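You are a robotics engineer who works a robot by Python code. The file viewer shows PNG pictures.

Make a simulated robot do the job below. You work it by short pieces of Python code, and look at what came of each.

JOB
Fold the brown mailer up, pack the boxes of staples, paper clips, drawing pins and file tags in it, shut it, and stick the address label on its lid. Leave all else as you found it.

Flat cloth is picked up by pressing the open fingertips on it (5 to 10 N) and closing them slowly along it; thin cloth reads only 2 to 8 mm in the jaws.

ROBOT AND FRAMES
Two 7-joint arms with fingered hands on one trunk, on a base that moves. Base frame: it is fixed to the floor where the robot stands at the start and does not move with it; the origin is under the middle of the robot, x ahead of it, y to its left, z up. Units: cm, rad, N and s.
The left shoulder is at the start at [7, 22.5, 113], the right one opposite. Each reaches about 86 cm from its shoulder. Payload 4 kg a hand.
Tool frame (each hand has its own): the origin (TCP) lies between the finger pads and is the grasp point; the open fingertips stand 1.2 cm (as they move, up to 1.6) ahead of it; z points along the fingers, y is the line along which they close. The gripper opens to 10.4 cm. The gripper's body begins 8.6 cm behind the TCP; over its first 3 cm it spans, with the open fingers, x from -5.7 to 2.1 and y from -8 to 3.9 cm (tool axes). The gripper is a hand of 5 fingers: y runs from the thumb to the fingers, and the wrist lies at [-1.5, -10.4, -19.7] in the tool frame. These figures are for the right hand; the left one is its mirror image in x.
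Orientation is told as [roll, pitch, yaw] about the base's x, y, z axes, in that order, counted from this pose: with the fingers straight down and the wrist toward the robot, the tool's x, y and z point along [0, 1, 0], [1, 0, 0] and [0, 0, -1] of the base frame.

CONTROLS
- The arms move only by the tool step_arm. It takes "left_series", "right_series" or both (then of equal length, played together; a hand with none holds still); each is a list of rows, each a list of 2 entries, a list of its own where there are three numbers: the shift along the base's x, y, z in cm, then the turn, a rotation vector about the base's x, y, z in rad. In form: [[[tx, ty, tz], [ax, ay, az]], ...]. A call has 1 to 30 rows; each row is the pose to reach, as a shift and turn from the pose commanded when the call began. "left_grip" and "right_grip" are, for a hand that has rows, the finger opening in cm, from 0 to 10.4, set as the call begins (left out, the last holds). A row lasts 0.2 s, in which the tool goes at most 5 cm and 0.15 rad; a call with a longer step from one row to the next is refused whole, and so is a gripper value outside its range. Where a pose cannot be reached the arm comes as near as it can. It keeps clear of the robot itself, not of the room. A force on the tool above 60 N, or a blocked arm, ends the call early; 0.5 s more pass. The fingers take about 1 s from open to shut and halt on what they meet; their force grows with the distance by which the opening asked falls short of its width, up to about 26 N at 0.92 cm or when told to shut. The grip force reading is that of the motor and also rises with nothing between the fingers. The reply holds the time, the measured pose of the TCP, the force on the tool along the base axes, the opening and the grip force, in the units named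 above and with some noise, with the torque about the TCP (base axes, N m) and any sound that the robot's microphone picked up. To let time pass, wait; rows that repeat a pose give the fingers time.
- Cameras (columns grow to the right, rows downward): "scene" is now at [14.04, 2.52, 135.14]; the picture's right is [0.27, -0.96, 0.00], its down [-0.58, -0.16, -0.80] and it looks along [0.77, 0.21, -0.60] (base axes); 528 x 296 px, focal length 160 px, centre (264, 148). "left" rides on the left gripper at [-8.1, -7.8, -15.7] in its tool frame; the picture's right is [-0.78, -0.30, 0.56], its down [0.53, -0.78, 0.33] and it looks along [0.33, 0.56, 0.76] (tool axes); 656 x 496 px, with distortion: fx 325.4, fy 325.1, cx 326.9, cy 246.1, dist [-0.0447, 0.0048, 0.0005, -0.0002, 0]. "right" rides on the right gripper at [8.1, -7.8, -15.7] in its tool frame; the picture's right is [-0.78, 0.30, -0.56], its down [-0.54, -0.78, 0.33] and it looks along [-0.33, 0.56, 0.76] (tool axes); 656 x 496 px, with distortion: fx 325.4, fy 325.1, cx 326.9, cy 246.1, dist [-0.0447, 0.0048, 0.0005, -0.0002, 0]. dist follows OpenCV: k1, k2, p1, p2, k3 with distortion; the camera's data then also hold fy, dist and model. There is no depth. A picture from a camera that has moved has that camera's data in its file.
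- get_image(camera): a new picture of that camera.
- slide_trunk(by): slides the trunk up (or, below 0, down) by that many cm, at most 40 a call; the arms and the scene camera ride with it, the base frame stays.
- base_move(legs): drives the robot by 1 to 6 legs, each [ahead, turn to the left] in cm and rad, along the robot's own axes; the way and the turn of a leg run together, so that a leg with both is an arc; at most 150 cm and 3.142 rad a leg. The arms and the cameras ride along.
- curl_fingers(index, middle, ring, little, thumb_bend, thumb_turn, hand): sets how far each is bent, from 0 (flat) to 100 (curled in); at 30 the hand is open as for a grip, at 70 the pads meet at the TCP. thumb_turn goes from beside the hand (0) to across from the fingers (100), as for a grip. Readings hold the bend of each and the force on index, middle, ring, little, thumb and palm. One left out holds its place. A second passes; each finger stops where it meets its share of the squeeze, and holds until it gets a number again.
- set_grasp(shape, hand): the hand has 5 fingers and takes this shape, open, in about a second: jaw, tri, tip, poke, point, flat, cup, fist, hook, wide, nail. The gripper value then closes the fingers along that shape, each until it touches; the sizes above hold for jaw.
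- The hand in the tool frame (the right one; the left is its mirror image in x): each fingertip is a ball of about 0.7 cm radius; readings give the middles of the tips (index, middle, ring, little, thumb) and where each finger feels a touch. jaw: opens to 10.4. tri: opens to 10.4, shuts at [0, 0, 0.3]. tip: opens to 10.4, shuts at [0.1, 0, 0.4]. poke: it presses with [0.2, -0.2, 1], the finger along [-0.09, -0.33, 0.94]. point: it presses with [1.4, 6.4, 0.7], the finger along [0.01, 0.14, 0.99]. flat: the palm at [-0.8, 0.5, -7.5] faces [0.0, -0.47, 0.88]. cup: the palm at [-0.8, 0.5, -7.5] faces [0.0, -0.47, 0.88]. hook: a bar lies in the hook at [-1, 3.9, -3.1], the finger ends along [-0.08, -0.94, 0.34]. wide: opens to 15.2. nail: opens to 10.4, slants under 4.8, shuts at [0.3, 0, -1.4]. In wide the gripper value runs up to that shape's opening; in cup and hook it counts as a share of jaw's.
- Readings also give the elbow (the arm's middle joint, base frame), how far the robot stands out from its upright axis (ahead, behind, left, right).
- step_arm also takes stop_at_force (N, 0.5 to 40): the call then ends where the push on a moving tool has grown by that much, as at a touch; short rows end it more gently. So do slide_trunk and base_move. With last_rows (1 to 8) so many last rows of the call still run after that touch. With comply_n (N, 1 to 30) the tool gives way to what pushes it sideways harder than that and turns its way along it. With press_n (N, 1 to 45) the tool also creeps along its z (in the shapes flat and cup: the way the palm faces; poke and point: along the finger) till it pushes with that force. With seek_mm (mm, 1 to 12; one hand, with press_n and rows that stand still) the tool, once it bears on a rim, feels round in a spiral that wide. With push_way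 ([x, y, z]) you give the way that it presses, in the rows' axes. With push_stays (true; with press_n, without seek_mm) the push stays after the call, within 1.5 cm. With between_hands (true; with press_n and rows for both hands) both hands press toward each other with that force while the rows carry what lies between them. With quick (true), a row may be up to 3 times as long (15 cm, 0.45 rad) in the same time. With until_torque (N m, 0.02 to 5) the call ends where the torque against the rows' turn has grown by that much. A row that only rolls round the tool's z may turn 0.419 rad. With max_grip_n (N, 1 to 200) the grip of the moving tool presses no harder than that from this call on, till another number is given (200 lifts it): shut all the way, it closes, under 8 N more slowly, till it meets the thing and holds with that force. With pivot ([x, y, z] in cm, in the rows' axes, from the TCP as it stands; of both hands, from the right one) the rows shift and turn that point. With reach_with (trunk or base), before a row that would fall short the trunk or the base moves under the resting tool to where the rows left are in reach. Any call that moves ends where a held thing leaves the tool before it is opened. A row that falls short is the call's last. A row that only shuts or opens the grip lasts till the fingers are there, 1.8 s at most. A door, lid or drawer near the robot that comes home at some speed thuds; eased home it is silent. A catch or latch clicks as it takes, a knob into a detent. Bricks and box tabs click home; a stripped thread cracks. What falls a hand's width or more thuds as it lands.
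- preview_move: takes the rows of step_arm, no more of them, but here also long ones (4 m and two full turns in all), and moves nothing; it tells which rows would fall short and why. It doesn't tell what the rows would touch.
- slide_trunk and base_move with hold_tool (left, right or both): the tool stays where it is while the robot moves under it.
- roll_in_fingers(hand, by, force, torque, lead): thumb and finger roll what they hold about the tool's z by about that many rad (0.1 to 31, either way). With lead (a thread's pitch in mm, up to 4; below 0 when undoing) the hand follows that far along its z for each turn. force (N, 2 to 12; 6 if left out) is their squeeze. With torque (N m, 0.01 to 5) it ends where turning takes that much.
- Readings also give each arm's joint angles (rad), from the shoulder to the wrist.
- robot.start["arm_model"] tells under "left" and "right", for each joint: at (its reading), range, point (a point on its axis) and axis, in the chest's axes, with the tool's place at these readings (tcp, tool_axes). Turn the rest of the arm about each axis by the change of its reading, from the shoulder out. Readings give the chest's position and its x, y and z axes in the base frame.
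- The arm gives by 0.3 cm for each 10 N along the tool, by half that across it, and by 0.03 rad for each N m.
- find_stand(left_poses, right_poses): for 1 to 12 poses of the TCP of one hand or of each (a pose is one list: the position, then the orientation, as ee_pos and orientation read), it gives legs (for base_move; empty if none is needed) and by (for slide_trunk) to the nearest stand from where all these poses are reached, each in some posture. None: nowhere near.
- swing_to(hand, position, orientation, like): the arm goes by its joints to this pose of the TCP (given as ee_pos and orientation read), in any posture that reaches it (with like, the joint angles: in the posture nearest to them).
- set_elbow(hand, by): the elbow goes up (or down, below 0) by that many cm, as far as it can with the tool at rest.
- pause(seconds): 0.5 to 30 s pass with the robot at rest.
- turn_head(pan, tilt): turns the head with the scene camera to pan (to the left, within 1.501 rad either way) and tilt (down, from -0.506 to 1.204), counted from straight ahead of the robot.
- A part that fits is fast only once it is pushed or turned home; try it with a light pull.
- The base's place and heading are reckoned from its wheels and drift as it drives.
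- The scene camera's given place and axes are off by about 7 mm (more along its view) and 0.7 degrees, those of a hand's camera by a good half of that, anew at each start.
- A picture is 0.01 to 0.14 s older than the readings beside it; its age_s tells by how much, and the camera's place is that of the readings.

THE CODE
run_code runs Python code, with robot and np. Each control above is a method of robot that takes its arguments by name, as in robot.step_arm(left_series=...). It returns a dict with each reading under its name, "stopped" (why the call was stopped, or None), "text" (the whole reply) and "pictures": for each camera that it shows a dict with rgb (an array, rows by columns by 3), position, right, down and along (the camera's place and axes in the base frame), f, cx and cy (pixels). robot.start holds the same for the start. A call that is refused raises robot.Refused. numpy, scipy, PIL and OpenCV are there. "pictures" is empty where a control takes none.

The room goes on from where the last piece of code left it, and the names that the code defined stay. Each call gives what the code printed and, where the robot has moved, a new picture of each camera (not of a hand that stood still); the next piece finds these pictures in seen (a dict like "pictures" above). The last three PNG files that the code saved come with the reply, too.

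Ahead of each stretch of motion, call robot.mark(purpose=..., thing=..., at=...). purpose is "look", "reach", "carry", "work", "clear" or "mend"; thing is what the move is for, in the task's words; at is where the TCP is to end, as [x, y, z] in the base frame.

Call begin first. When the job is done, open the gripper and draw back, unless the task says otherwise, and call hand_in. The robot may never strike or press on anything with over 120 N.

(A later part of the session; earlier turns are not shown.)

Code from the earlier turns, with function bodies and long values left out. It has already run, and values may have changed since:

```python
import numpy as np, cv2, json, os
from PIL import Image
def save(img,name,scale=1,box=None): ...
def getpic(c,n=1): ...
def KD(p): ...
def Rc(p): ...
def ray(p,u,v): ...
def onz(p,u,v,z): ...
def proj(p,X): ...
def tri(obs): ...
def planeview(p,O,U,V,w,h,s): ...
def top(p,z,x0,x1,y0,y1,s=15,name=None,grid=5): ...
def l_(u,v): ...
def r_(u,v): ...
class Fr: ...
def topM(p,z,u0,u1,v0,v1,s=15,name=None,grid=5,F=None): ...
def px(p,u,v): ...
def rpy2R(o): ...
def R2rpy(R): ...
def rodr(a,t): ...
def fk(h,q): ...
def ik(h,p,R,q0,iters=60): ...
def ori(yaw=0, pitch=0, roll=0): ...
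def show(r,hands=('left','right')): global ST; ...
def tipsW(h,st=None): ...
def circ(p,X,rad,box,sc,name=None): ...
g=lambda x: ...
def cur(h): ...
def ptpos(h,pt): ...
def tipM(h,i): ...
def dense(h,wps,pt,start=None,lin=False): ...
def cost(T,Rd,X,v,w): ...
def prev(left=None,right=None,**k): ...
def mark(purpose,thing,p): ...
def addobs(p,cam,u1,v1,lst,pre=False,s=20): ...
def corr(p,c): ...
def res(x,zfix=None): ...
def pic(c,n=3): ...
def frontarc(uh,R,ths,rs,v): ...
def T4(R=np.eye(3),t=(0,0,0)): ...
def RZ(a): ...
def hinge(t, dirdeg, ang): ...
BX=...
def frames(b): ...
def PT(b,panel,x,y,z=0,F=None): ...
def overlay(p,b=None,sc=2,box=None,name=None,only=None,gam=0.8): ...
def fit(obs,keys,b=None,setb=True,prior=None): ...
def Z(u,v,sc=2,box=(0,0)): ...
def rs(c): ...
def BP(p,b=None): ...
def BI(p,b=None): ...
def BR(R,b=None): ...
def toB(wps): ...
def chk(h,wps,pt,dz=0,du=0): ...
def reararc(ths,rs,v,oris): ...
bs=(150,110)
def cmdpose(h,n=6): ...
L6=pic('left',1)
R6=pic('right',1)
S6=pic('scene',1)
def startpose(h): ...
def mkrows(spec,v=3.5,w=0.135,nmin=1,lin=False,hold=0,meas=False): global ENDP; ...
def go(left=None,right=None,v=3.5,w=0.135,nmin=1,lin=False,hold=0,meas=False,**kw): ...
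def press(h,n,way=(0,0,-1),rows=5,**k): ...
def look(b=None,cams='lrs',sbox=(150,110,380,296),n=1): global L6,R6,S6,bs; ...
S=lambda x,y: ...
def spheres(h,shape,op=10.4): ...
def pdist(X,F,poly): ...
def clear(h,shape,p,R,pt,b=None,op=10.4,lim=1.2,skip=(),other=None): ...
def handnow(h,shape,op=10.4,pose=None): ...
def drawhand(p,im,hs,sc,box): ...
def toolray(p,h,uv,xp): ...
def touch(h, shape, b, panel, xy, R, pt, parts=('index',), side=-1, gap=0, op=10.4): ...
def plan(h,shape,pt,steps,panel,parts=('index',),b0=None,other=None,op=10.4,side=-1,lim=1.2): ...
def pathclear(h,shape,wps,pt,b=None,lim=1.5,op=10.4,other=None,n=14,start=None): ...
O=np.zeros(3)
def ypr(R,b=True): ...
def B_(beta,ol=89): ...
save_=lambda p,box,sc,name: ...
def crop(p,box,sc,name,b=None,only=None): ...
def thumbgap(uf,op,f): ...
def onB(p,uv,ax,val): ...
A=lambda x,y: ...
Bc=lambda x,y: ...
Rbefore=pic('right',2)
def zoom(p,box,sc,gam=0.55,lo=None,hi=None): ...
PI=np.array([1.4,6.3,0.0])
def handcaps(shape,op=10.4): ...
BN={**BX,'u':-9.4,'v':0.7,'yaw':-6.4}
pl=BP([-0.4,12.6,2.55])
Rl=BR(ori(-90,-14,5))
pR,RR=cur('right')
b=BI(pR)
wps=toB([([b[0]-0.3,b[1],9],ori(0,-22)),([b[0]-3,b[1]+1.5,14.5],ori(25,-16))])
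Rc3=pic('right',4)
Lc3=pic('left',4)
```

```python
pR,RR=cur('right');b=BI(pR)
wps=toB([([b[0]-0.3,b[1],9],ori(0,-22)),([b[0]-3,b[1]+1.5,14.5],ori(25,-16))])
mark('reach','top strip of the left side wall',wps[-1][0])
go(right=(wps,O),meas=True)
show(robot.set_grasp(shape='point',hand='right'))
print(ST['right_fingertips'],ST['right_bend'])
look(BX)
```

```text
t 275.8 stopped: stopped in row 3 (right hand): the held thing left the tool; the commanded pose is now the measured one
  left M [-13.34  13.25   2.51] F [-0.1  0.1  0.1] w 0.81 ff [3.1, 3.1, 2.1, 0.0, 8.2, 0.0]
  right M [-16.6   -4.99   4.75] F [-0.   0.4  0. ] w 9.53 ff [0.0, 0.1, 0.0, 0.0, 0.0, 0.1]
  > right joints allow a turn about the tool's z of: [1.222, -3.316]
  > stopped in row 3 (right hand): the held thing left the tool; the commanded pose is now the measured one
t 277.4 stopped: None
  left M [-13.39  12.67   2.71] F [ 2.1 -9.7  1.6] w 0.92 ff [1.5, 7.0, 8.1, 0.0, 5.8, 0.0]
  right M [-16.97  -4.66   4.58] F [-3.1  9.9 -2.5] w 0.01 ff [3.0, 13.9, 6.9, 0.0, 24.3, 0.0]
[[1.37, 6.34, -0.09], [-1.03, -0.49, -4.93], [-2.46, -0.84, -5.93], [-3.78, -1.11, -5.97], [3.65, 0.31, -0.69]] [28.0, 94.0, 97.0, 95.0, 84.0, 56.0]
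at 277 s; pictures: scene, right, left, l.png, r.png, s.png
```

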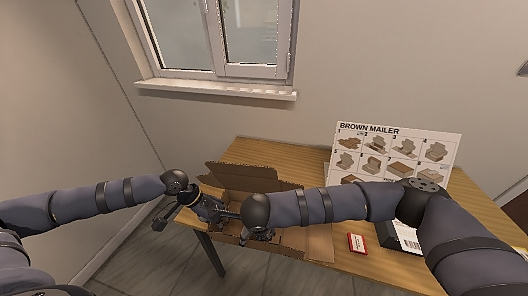

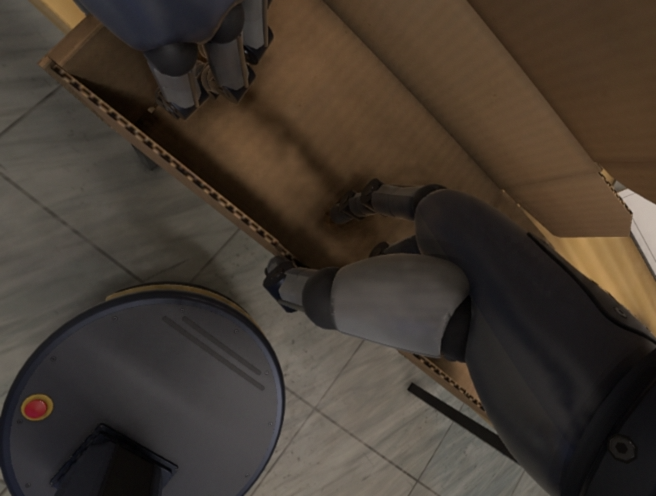

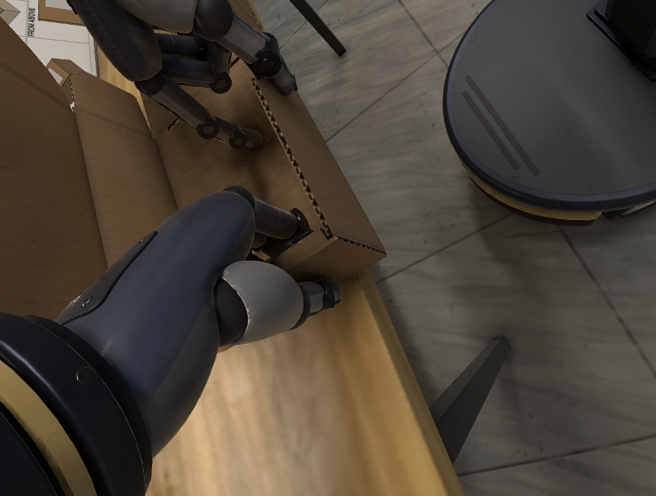

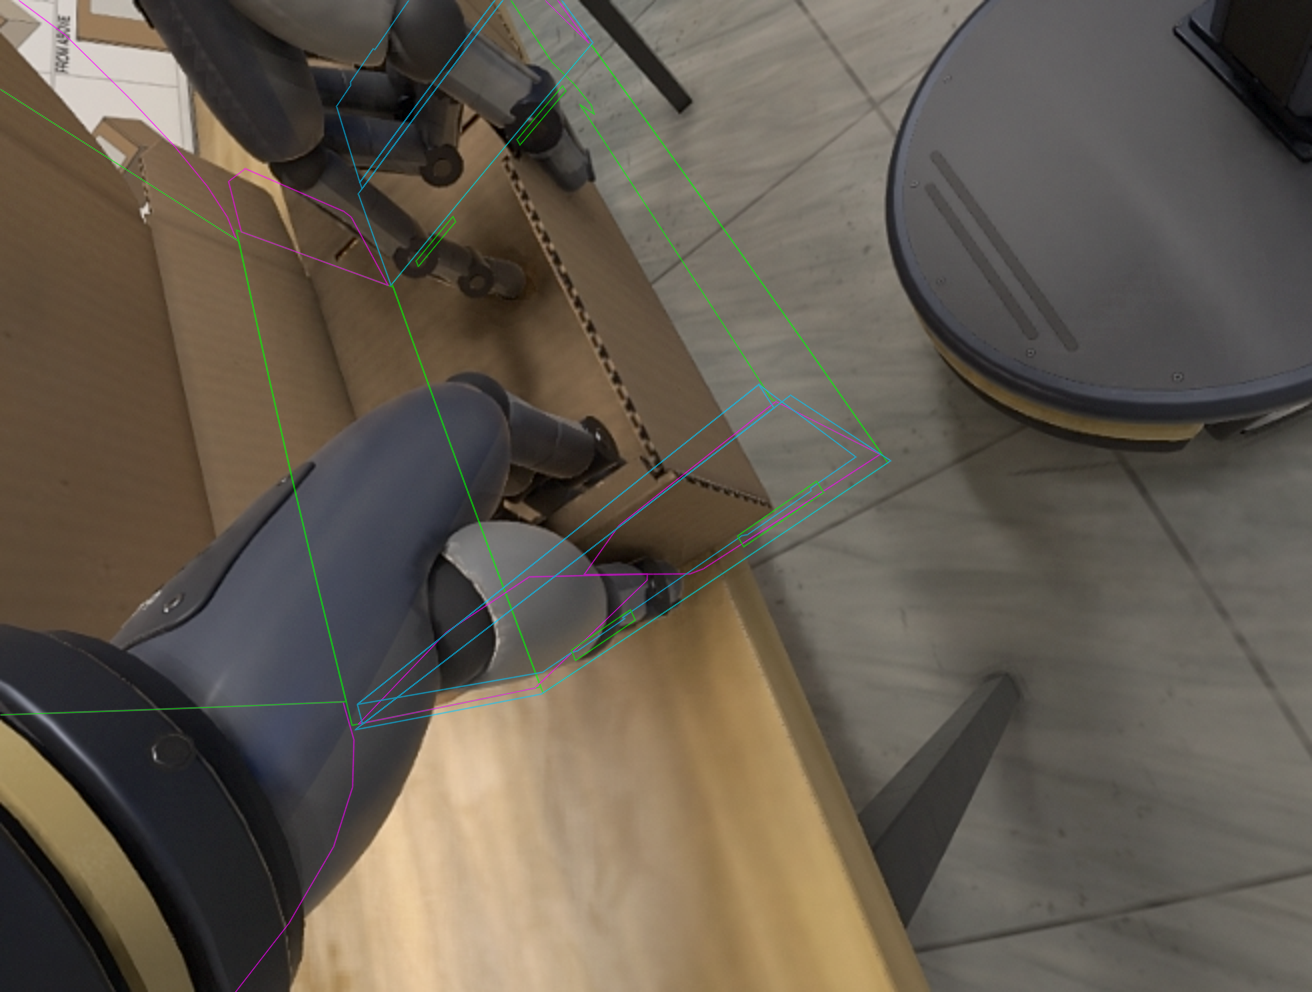

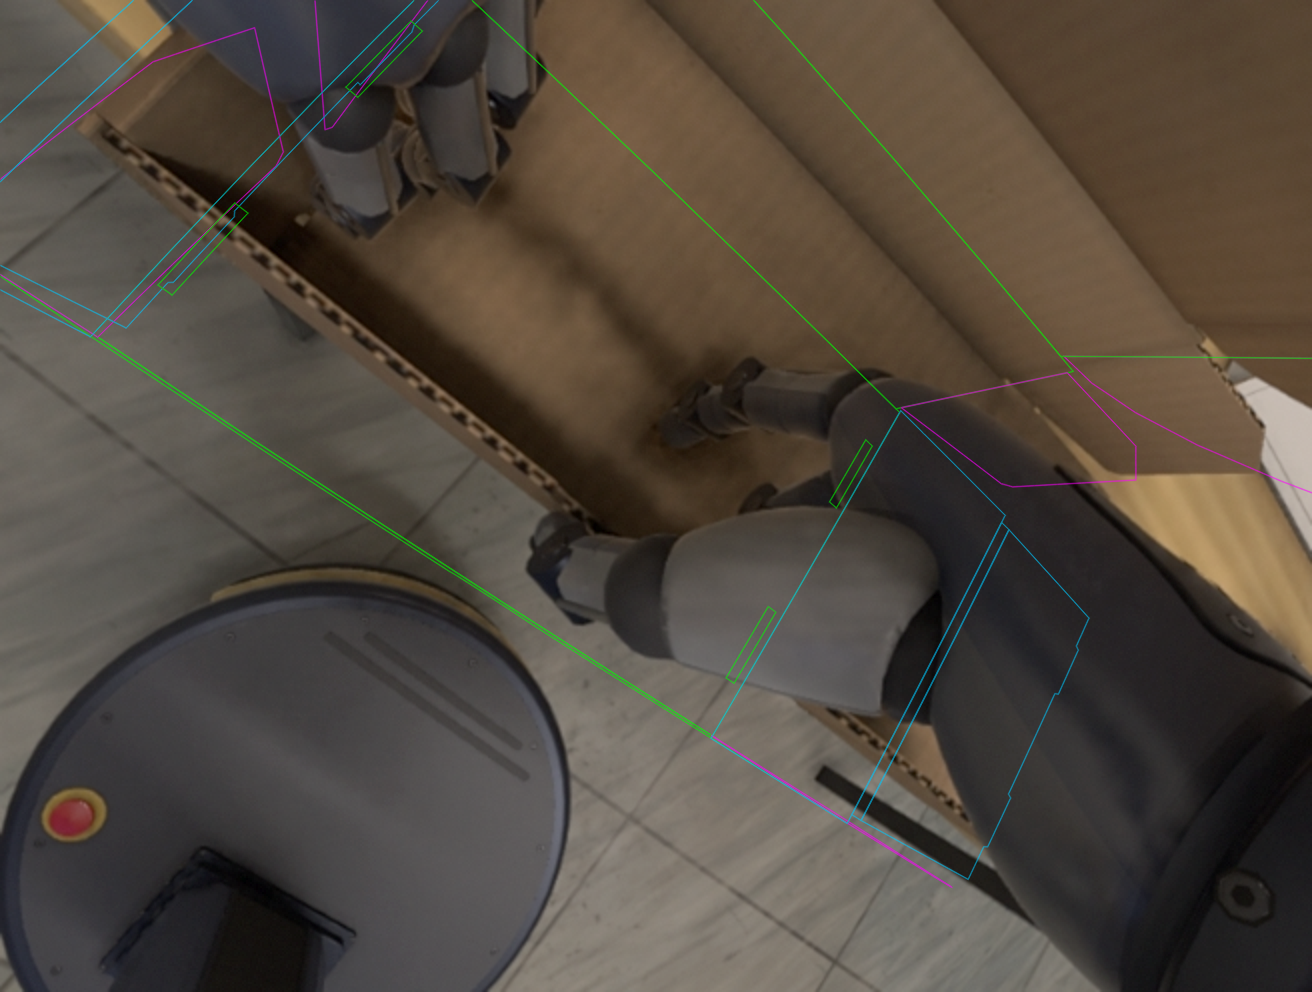

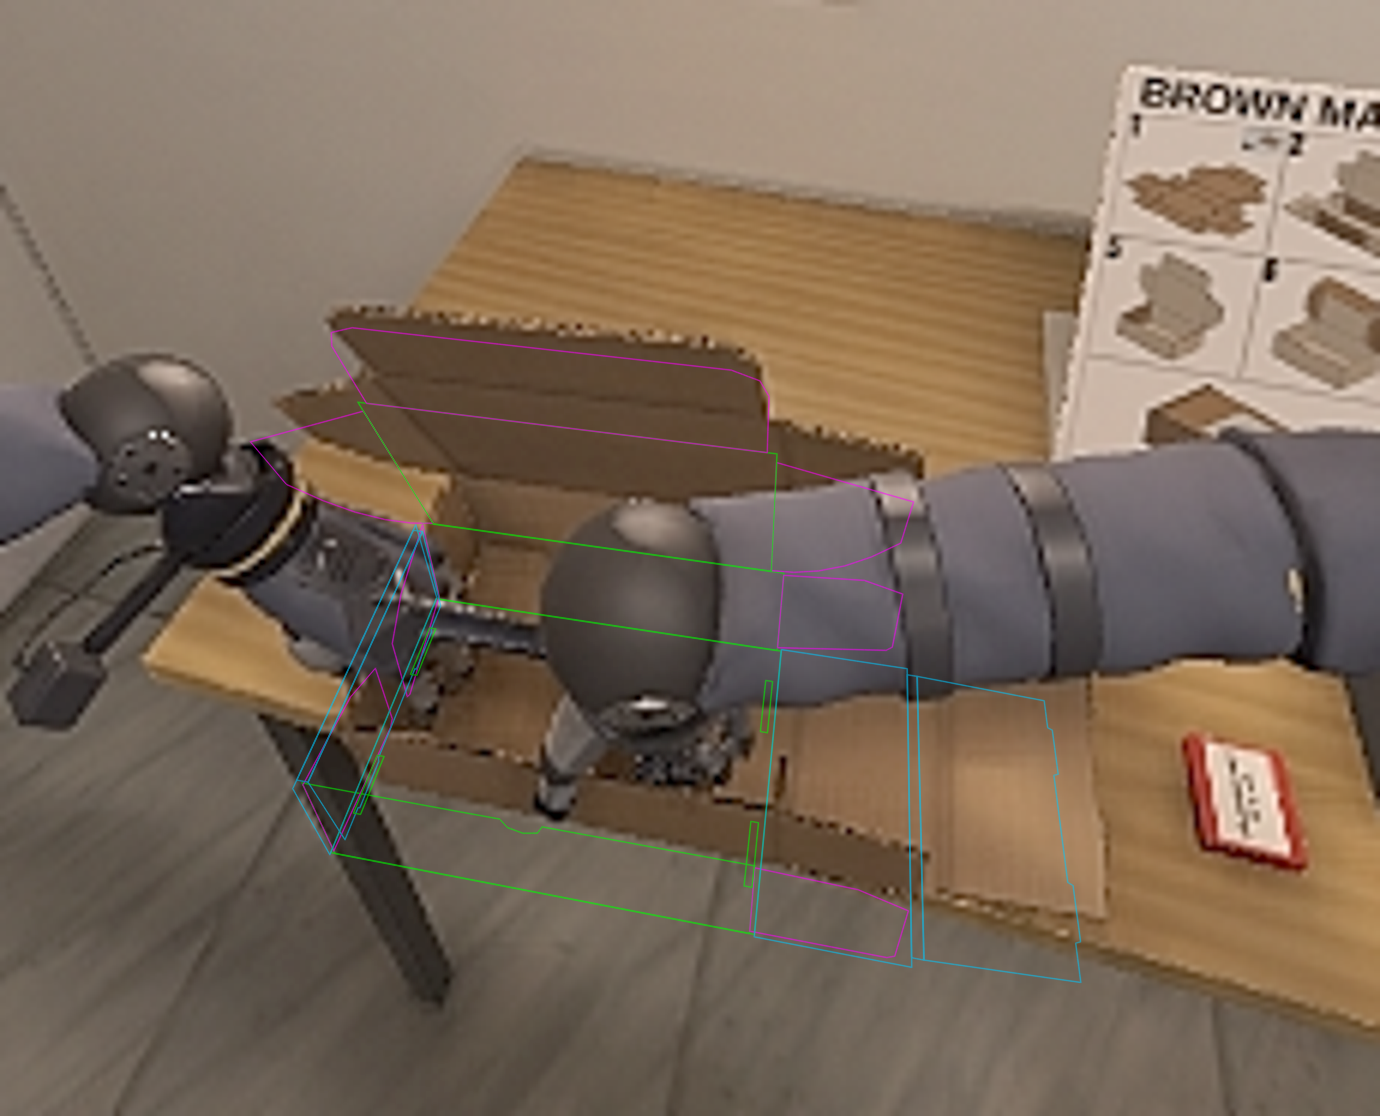

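```python
obs=[(L6,'ol',(0,7.75),Z(772,508)),(L6,'ol',(7.8,7.75),Z(672,472)),
(L6,'f',[(7.65,-11.2),(7.65,11.2)],Z(640,433)),(L6,'f',[(7.65,-11.2),(7.65,11.2)],Z(520,190)),
(L6,'base',[(7.55,-11.2),(7.55,11.2)],Z(355,415)),(L6,'base',[(7.55,-11.2),(7.55,11.2)],Z(310,270)),
(L6,'r',[(7.65,-11.2),(7.65,11.2)],Z(215,535)),(L6,'r',(7.65,-11.2),Z(146,213)),
(L6,'base',(5.6,-10.89),Z(337,260)),(L6,'base',(2.46,-10.89),Z(358,237)),
(R6,'base',[(7.55,-11.2),(7.55,11.2)],Z(660,10)),(R6,'base',[(7.55,-11.2),(7.55,11.2)],Z(1000,378)),
(R6,'r',[(7.65,-11.2),(7.65,11.2)],Z(918,8)),(R6,'r',(7.65,-11.2),Z(1197,325)),
(R6,'f',(7.65,-11.2),Z(103,128)),(R6,'f',[(7.65,-11.2),(7.65,11.2)],Z(500,455)),(R6,'f',[(7.65,-11.2),(7.65,11.2)],Z(940,790)),
(R6,'err',(7.15,5.95),Z(1262,425)),
(S6,'ir',(7.5,-7.03),S(1105,918)),(S6,'efr',(7.15,-5.95),S(928,855))]
fit(obs,['u','v','yaw','f','r','ol','err','efr'])
overlay(L6,name='l.png');overlay(R6,name='r.png');overlay(S6,sc=6,box=bs,name='s.png')
for h in('left','right'):
    print(h,BI(cur(h)[0]).round(2),ypr(cur(h)[1]),[BI(ptpos(h,t)).round(1).tolist() for t in ST[h+'_fingertips']]);print([None if t is None else BI(ptpos(h,t)).round(1).tolist() for t in ST[h+'_touch']])
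```

```text
{'u': -7.65, 'v': -0.59, 'yaw': 4.07, 'f': 81.36, 'r': 85.3, 'ol': 83.25, 'err': -15.95, 'efr': 1.99} res [11.2 29.6  0.4  0.7 11.9 13.8 10.3 34.2 21.3 22.9 11.4 14.3  1.7 27.  23.3  2.6  0.5 35.3  1.1  1.5]
left [-4.79 13.64  2.71] [-88.  -11.6   5. ] [[-5.4, 10.7, 1.4], [-3.2, 10.8, 1.4], [-1.6, 10.9, 2.1], [-0.6, 10.6, 3.7], [-4.7, 12.8, 2.5]]
[[-5.4, 11.3, 1.3], [-3.3, 11.3, 1.4], [-1.6, 11.2, 2.1], None, [-4.8, 12.2, 2.5]]
right [-9.58 -3.4   4.58] [  5.4 -24.1   0.6] [[-3.9, -1.5, 2.1], [-7.9, -4.3, 9.3], [-7.7, -5.8, 10.3], [-7.8, -7.1, 10.4], [-9.3, 0.3, 5.1]]
[[-3.4, -1.7, 1.3], [-8.8, -4.3, 7.5], [-8.9, -5.9, 8.5], None, [-8.8, 0.2, 5.1]]
at 277 s; pictures: l.png, r.png, s.png
```

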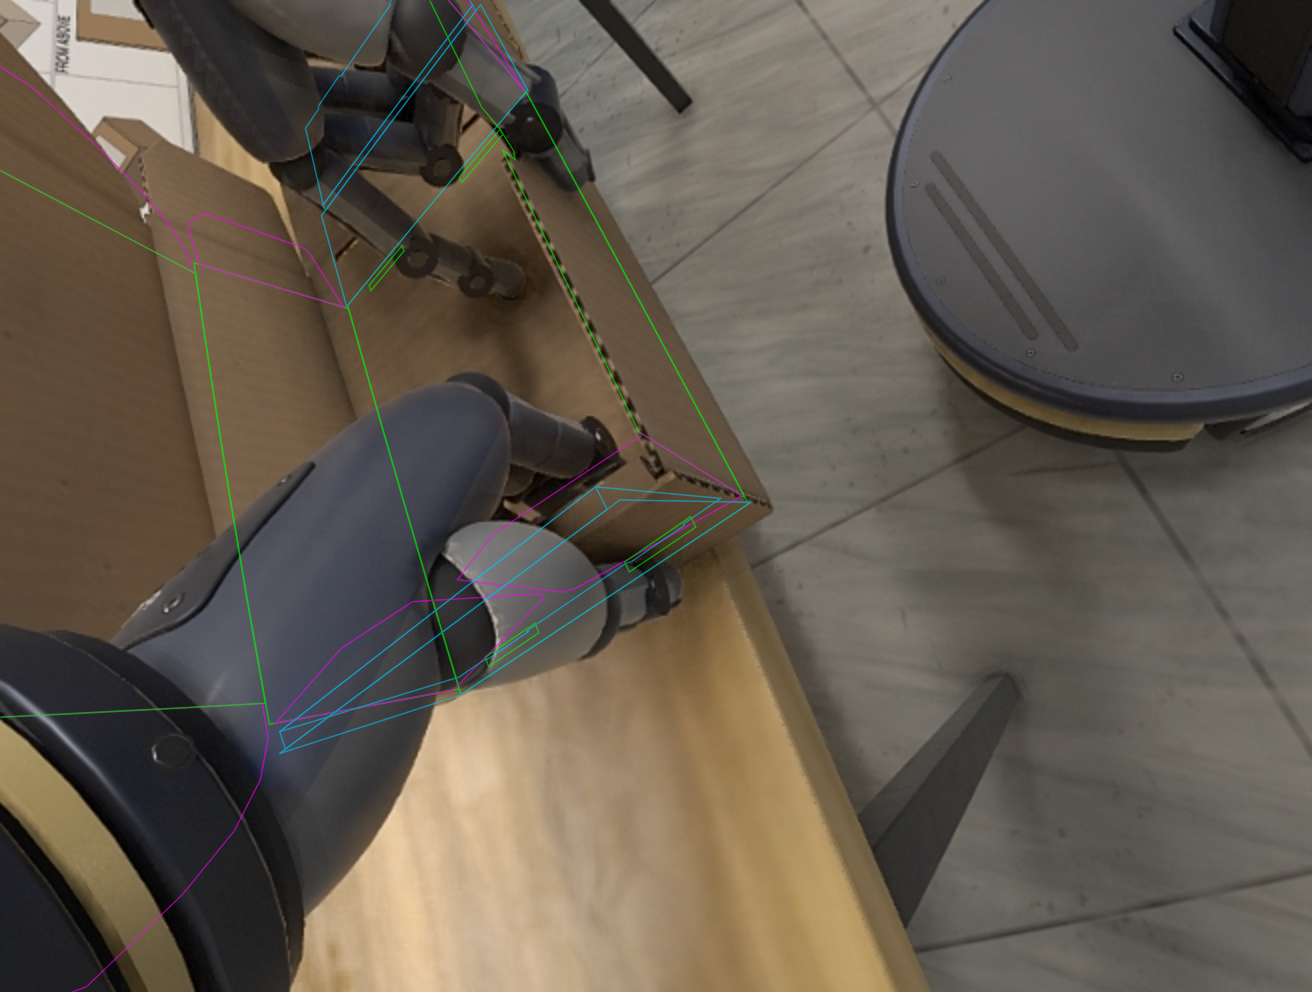

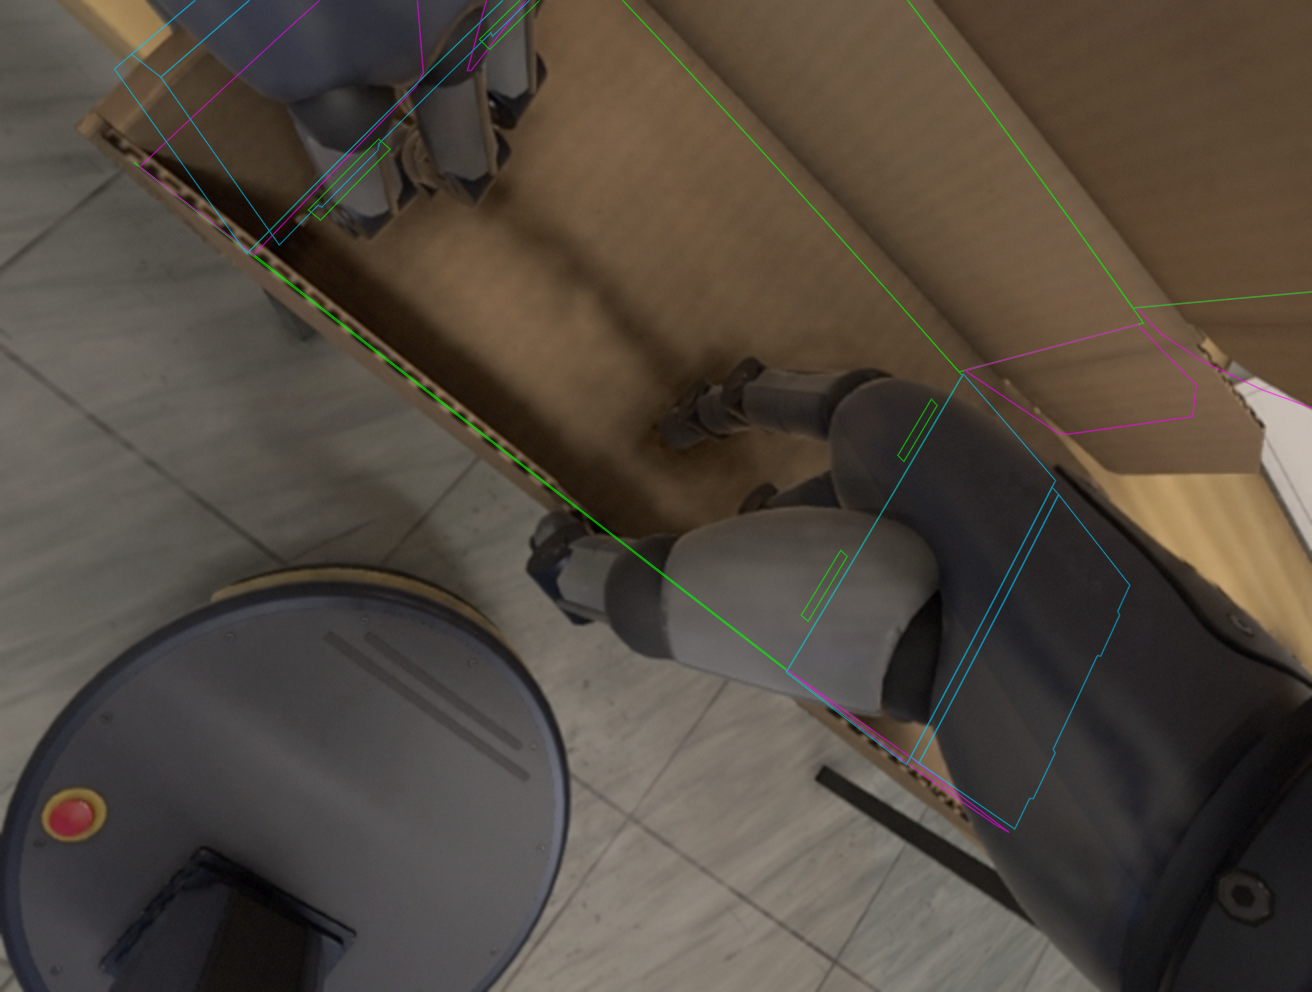

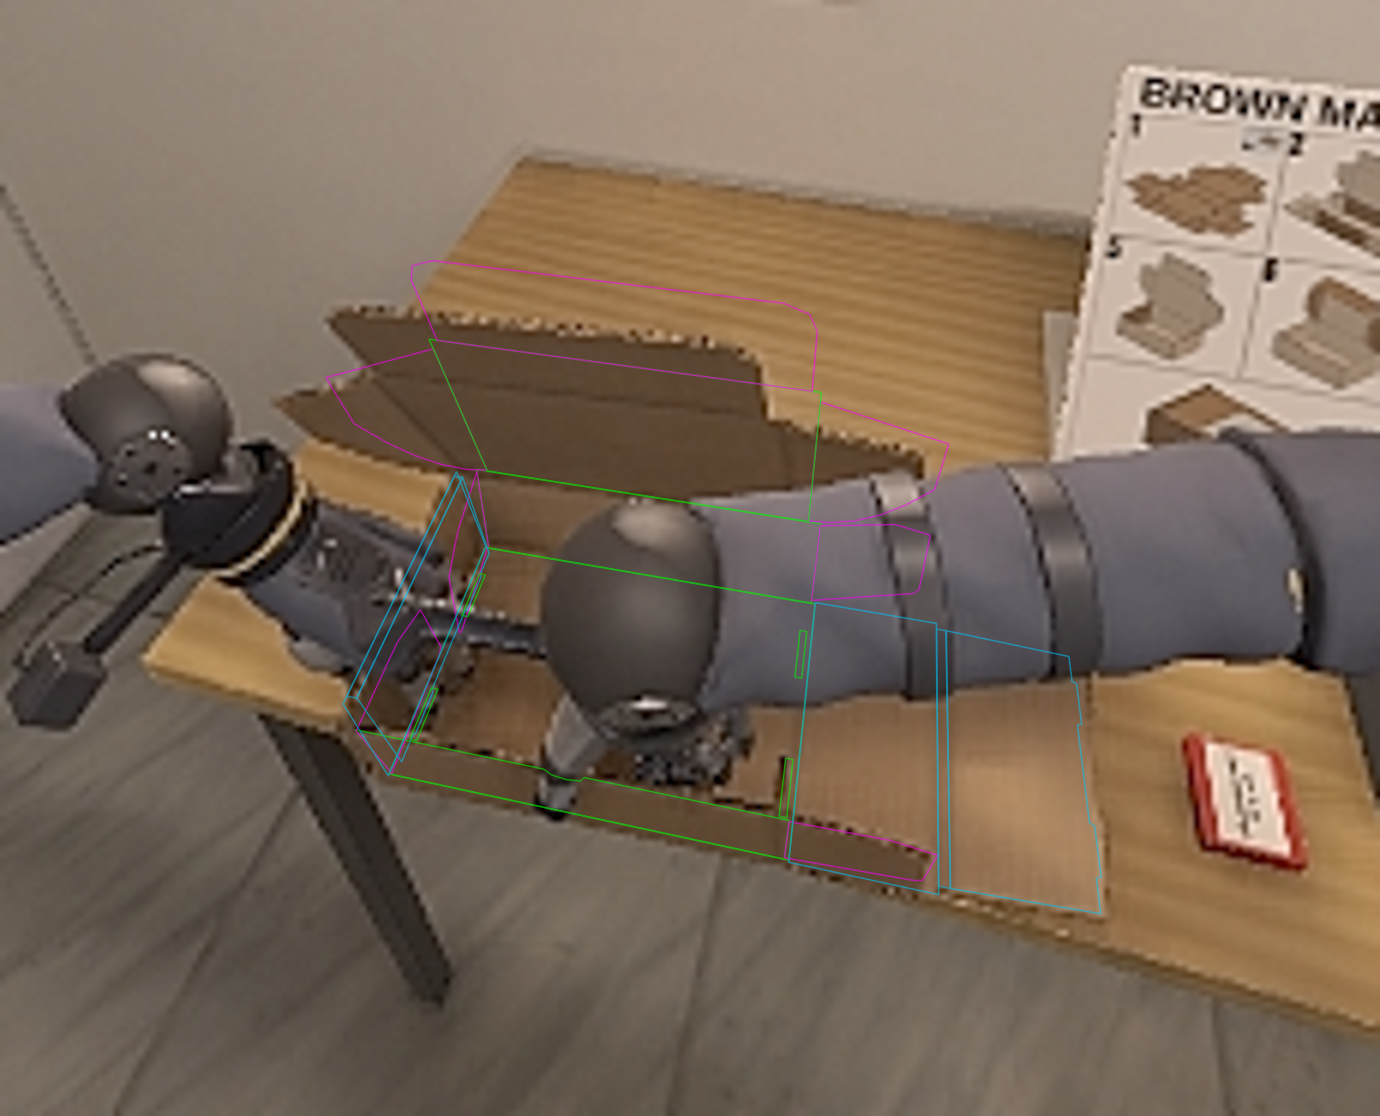

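```python
BX.update(f=90,r=87,ol=90,err=-8,efr=0)
obs+= [(S6,'t',(7.0,8.4),S(352,312)),(S6,'lid',(15,-10.46),S(772,418))]
fit(obs,['u','v','yaw','z','tp','tr','f','r','ol','err','efr','lid','orr'])
overlay(L6,name='l.png');overlay(R6,name='r.png');overlay(S6,sc=6,box=bs,name='s.png')
Fb=np.linalg.inv(frames(BX)['base'])
def inB(X): return (np.linalg.inv(frames(BX)['base'])@np.r_[X,1])[:3]
for h in('left','right'):
    print(h,inB(cur(h)[0]).round(2),[inB(ptpos(h,t)).round(1).tolist() for t in ST[h+'_fingertips']]);print([None if t is None else inB(ptpos(h,t)).round(1).tolist() for t in ST[h+'_touch']])
for c in[(-7.65,11.45),(7.65,11.45),(7.65,-11.45),(-7.65,-11.45)]: print(c,PT(BX,'base',*c).round(2))
```

```text
{'u': -8.18, 'v': -0.2, 'yaw': 3.84, 'z': 1.16, 'tp': -6.01, 'tr': -3.86, 'f': 90.67, 'r': 90.17, 'ol': 90.54, 'err': -17.33, 'efr': -1.29, 'lid': 13.17, 'orr': -1.48} res [ 0.8  1.1  1.3  0.7  0.9  1.8  1.8  4.   3.9 10.4  2.6  1.8  5.   4.4  2.8  3.3  0.7  4.7  0.9  1.   2.3  0.5]
left [-4.16 13.03  2.88] [[-4.9, 10.2, 1.5], [-2.7, 10.3, 1.2], [-1.1, 10.3, 1.8], [0.1, 10.0, 3.2], [-4.1, 12.2, 2.6]]
[[-4.9, 10.8, 1.4], [-2.8, 10.8, 1.3], [-1.1, 10.7, 1.8], None, [-4.1, 11.6, 2.6]]
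right [-8.66 -4.14  4.08] [[-3.3, -2.0, 1.2], [-6.5, -5.4, 8.5], [-6.2, -6.9, 9.4], [-6.3, -8.2, 9.5], [-8.4, -0.5, 4.8]]
[[-2.9, -2.2, 0.3], [-7.6, -5.2, 6.8], [-7.5, -6.9, 7.8], None, [-7.9, -0.5, 4.7]]
(-7.65, 11.45) [-16.45  10.69  -0.41]
(7.65, 11.45) [-1.27 11.71  1.19]
(7.65, -11.45) [  0.1  -11.1    2.73]
(-7.65, -11.45) [-15.09 -12.11   1.12]
at 277 s; pictures: l.png, r.png, s.png
```

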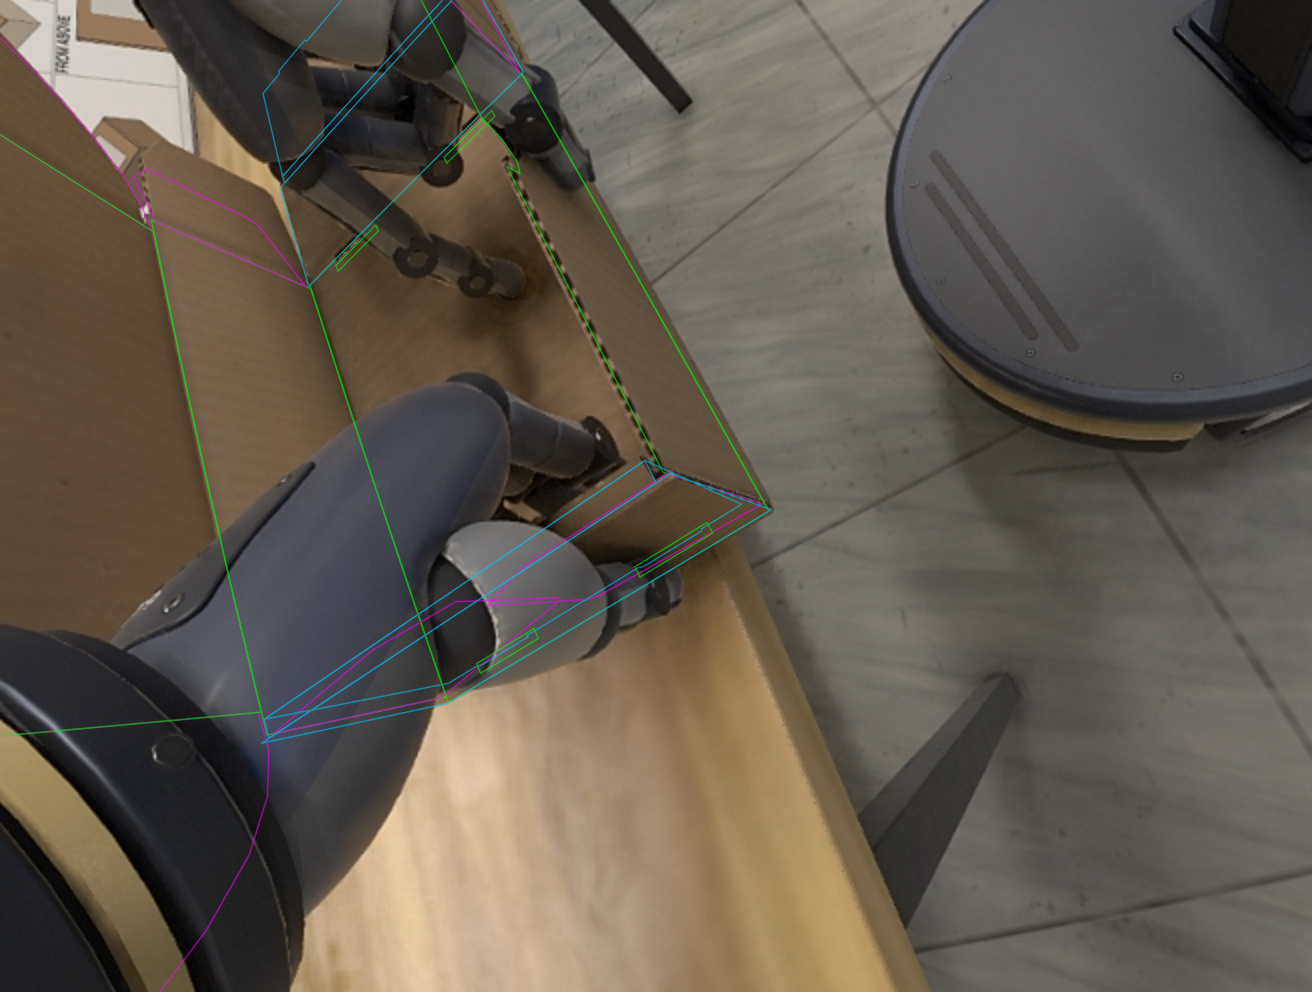

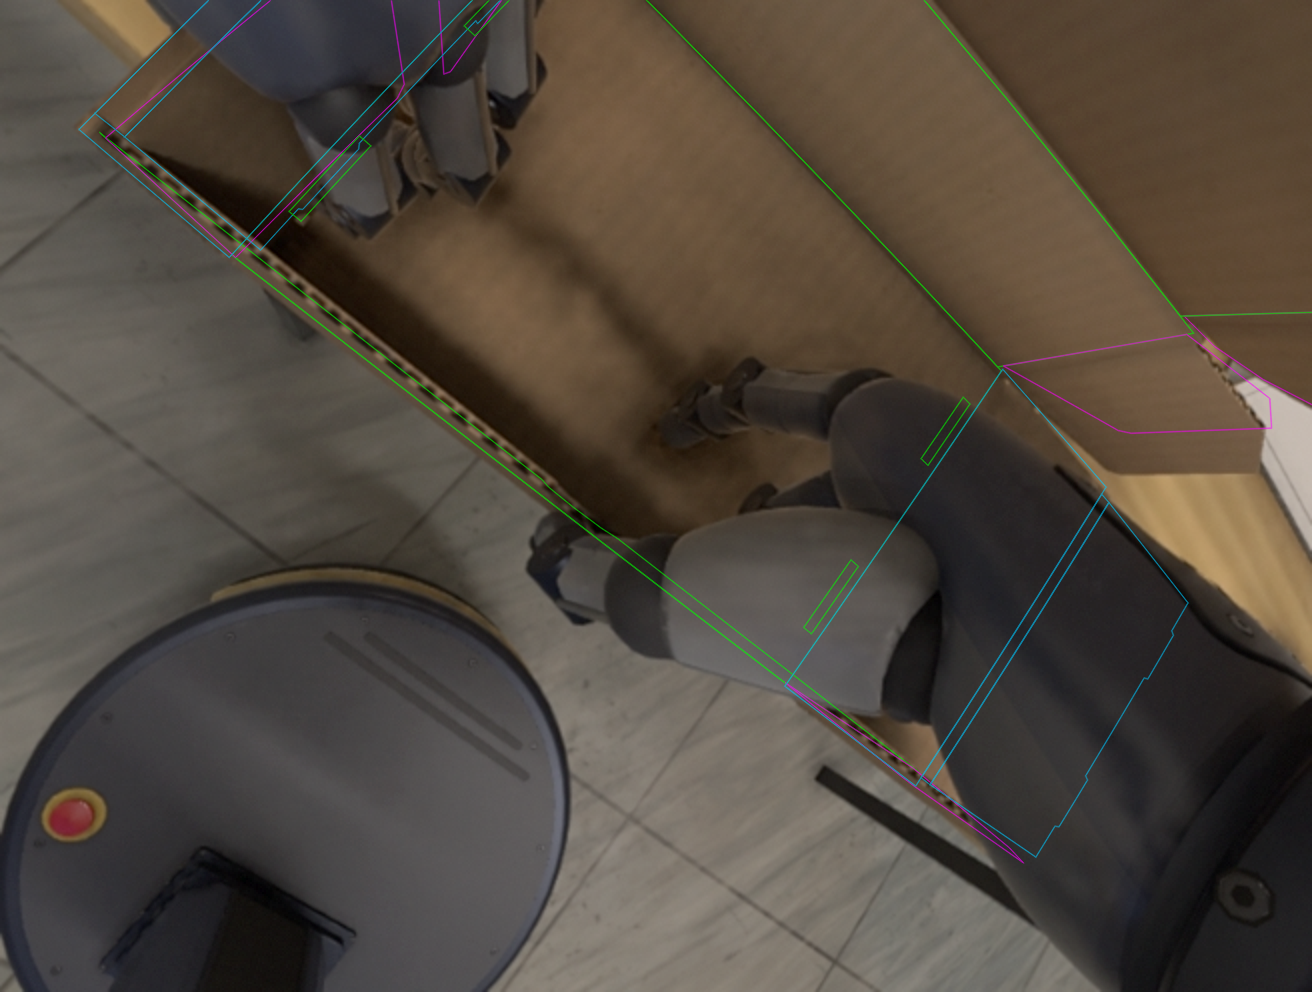

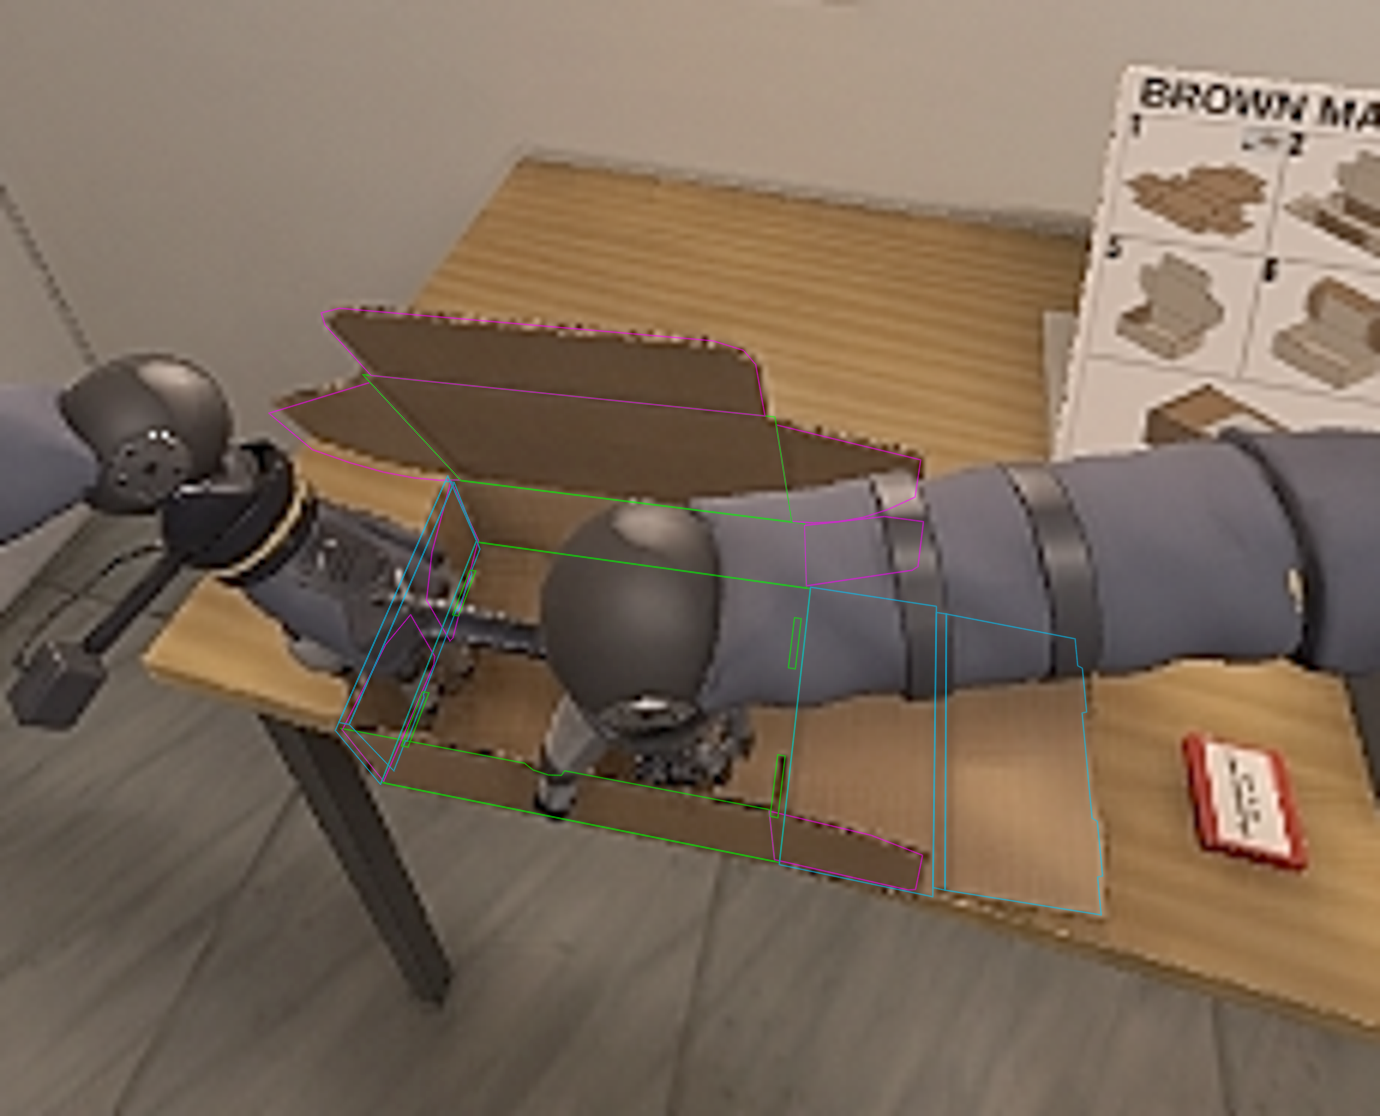

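```python
mark('mend','mailer, clamped by the right thumb',cur('right')[0])
r=show(robot.curl_fingers(thumb_bend=45,hand='right'))
print(ST['right_fingertips'],ST['right_bend'],ST['right_touch'])
look(BX)
```

```text
t 278.7 stopped: None
  left M [-13.47  13.1    2.49] F [-0.9 -1.6  2. ] w 0.87 ff [0.9, 3.6, 4.3, 0.1, 7.5, 0.0]
  right M [-16.61  -4.91   4.67] F [ 1.3  0.1 -0.8] w 11.08 ff [0.0, 1.5, 0.0, 0.1, 0.0, 0.0]
[[1.37, 6.34, -0.09], [-1.03, -0.49, -4.93], [-2.6, -0.79, -5.89], [-3.78, -1.11, -5.97], [6.32, -5.16, -1.51]] [28.0, 94.0, 97.0, 95.0, 33.0, 68.0] [None, [-0.96, -0.5, -2.86], None, None, None]
at 279 s; pictures: scene, right, left, l.png, r.png, s.png
```

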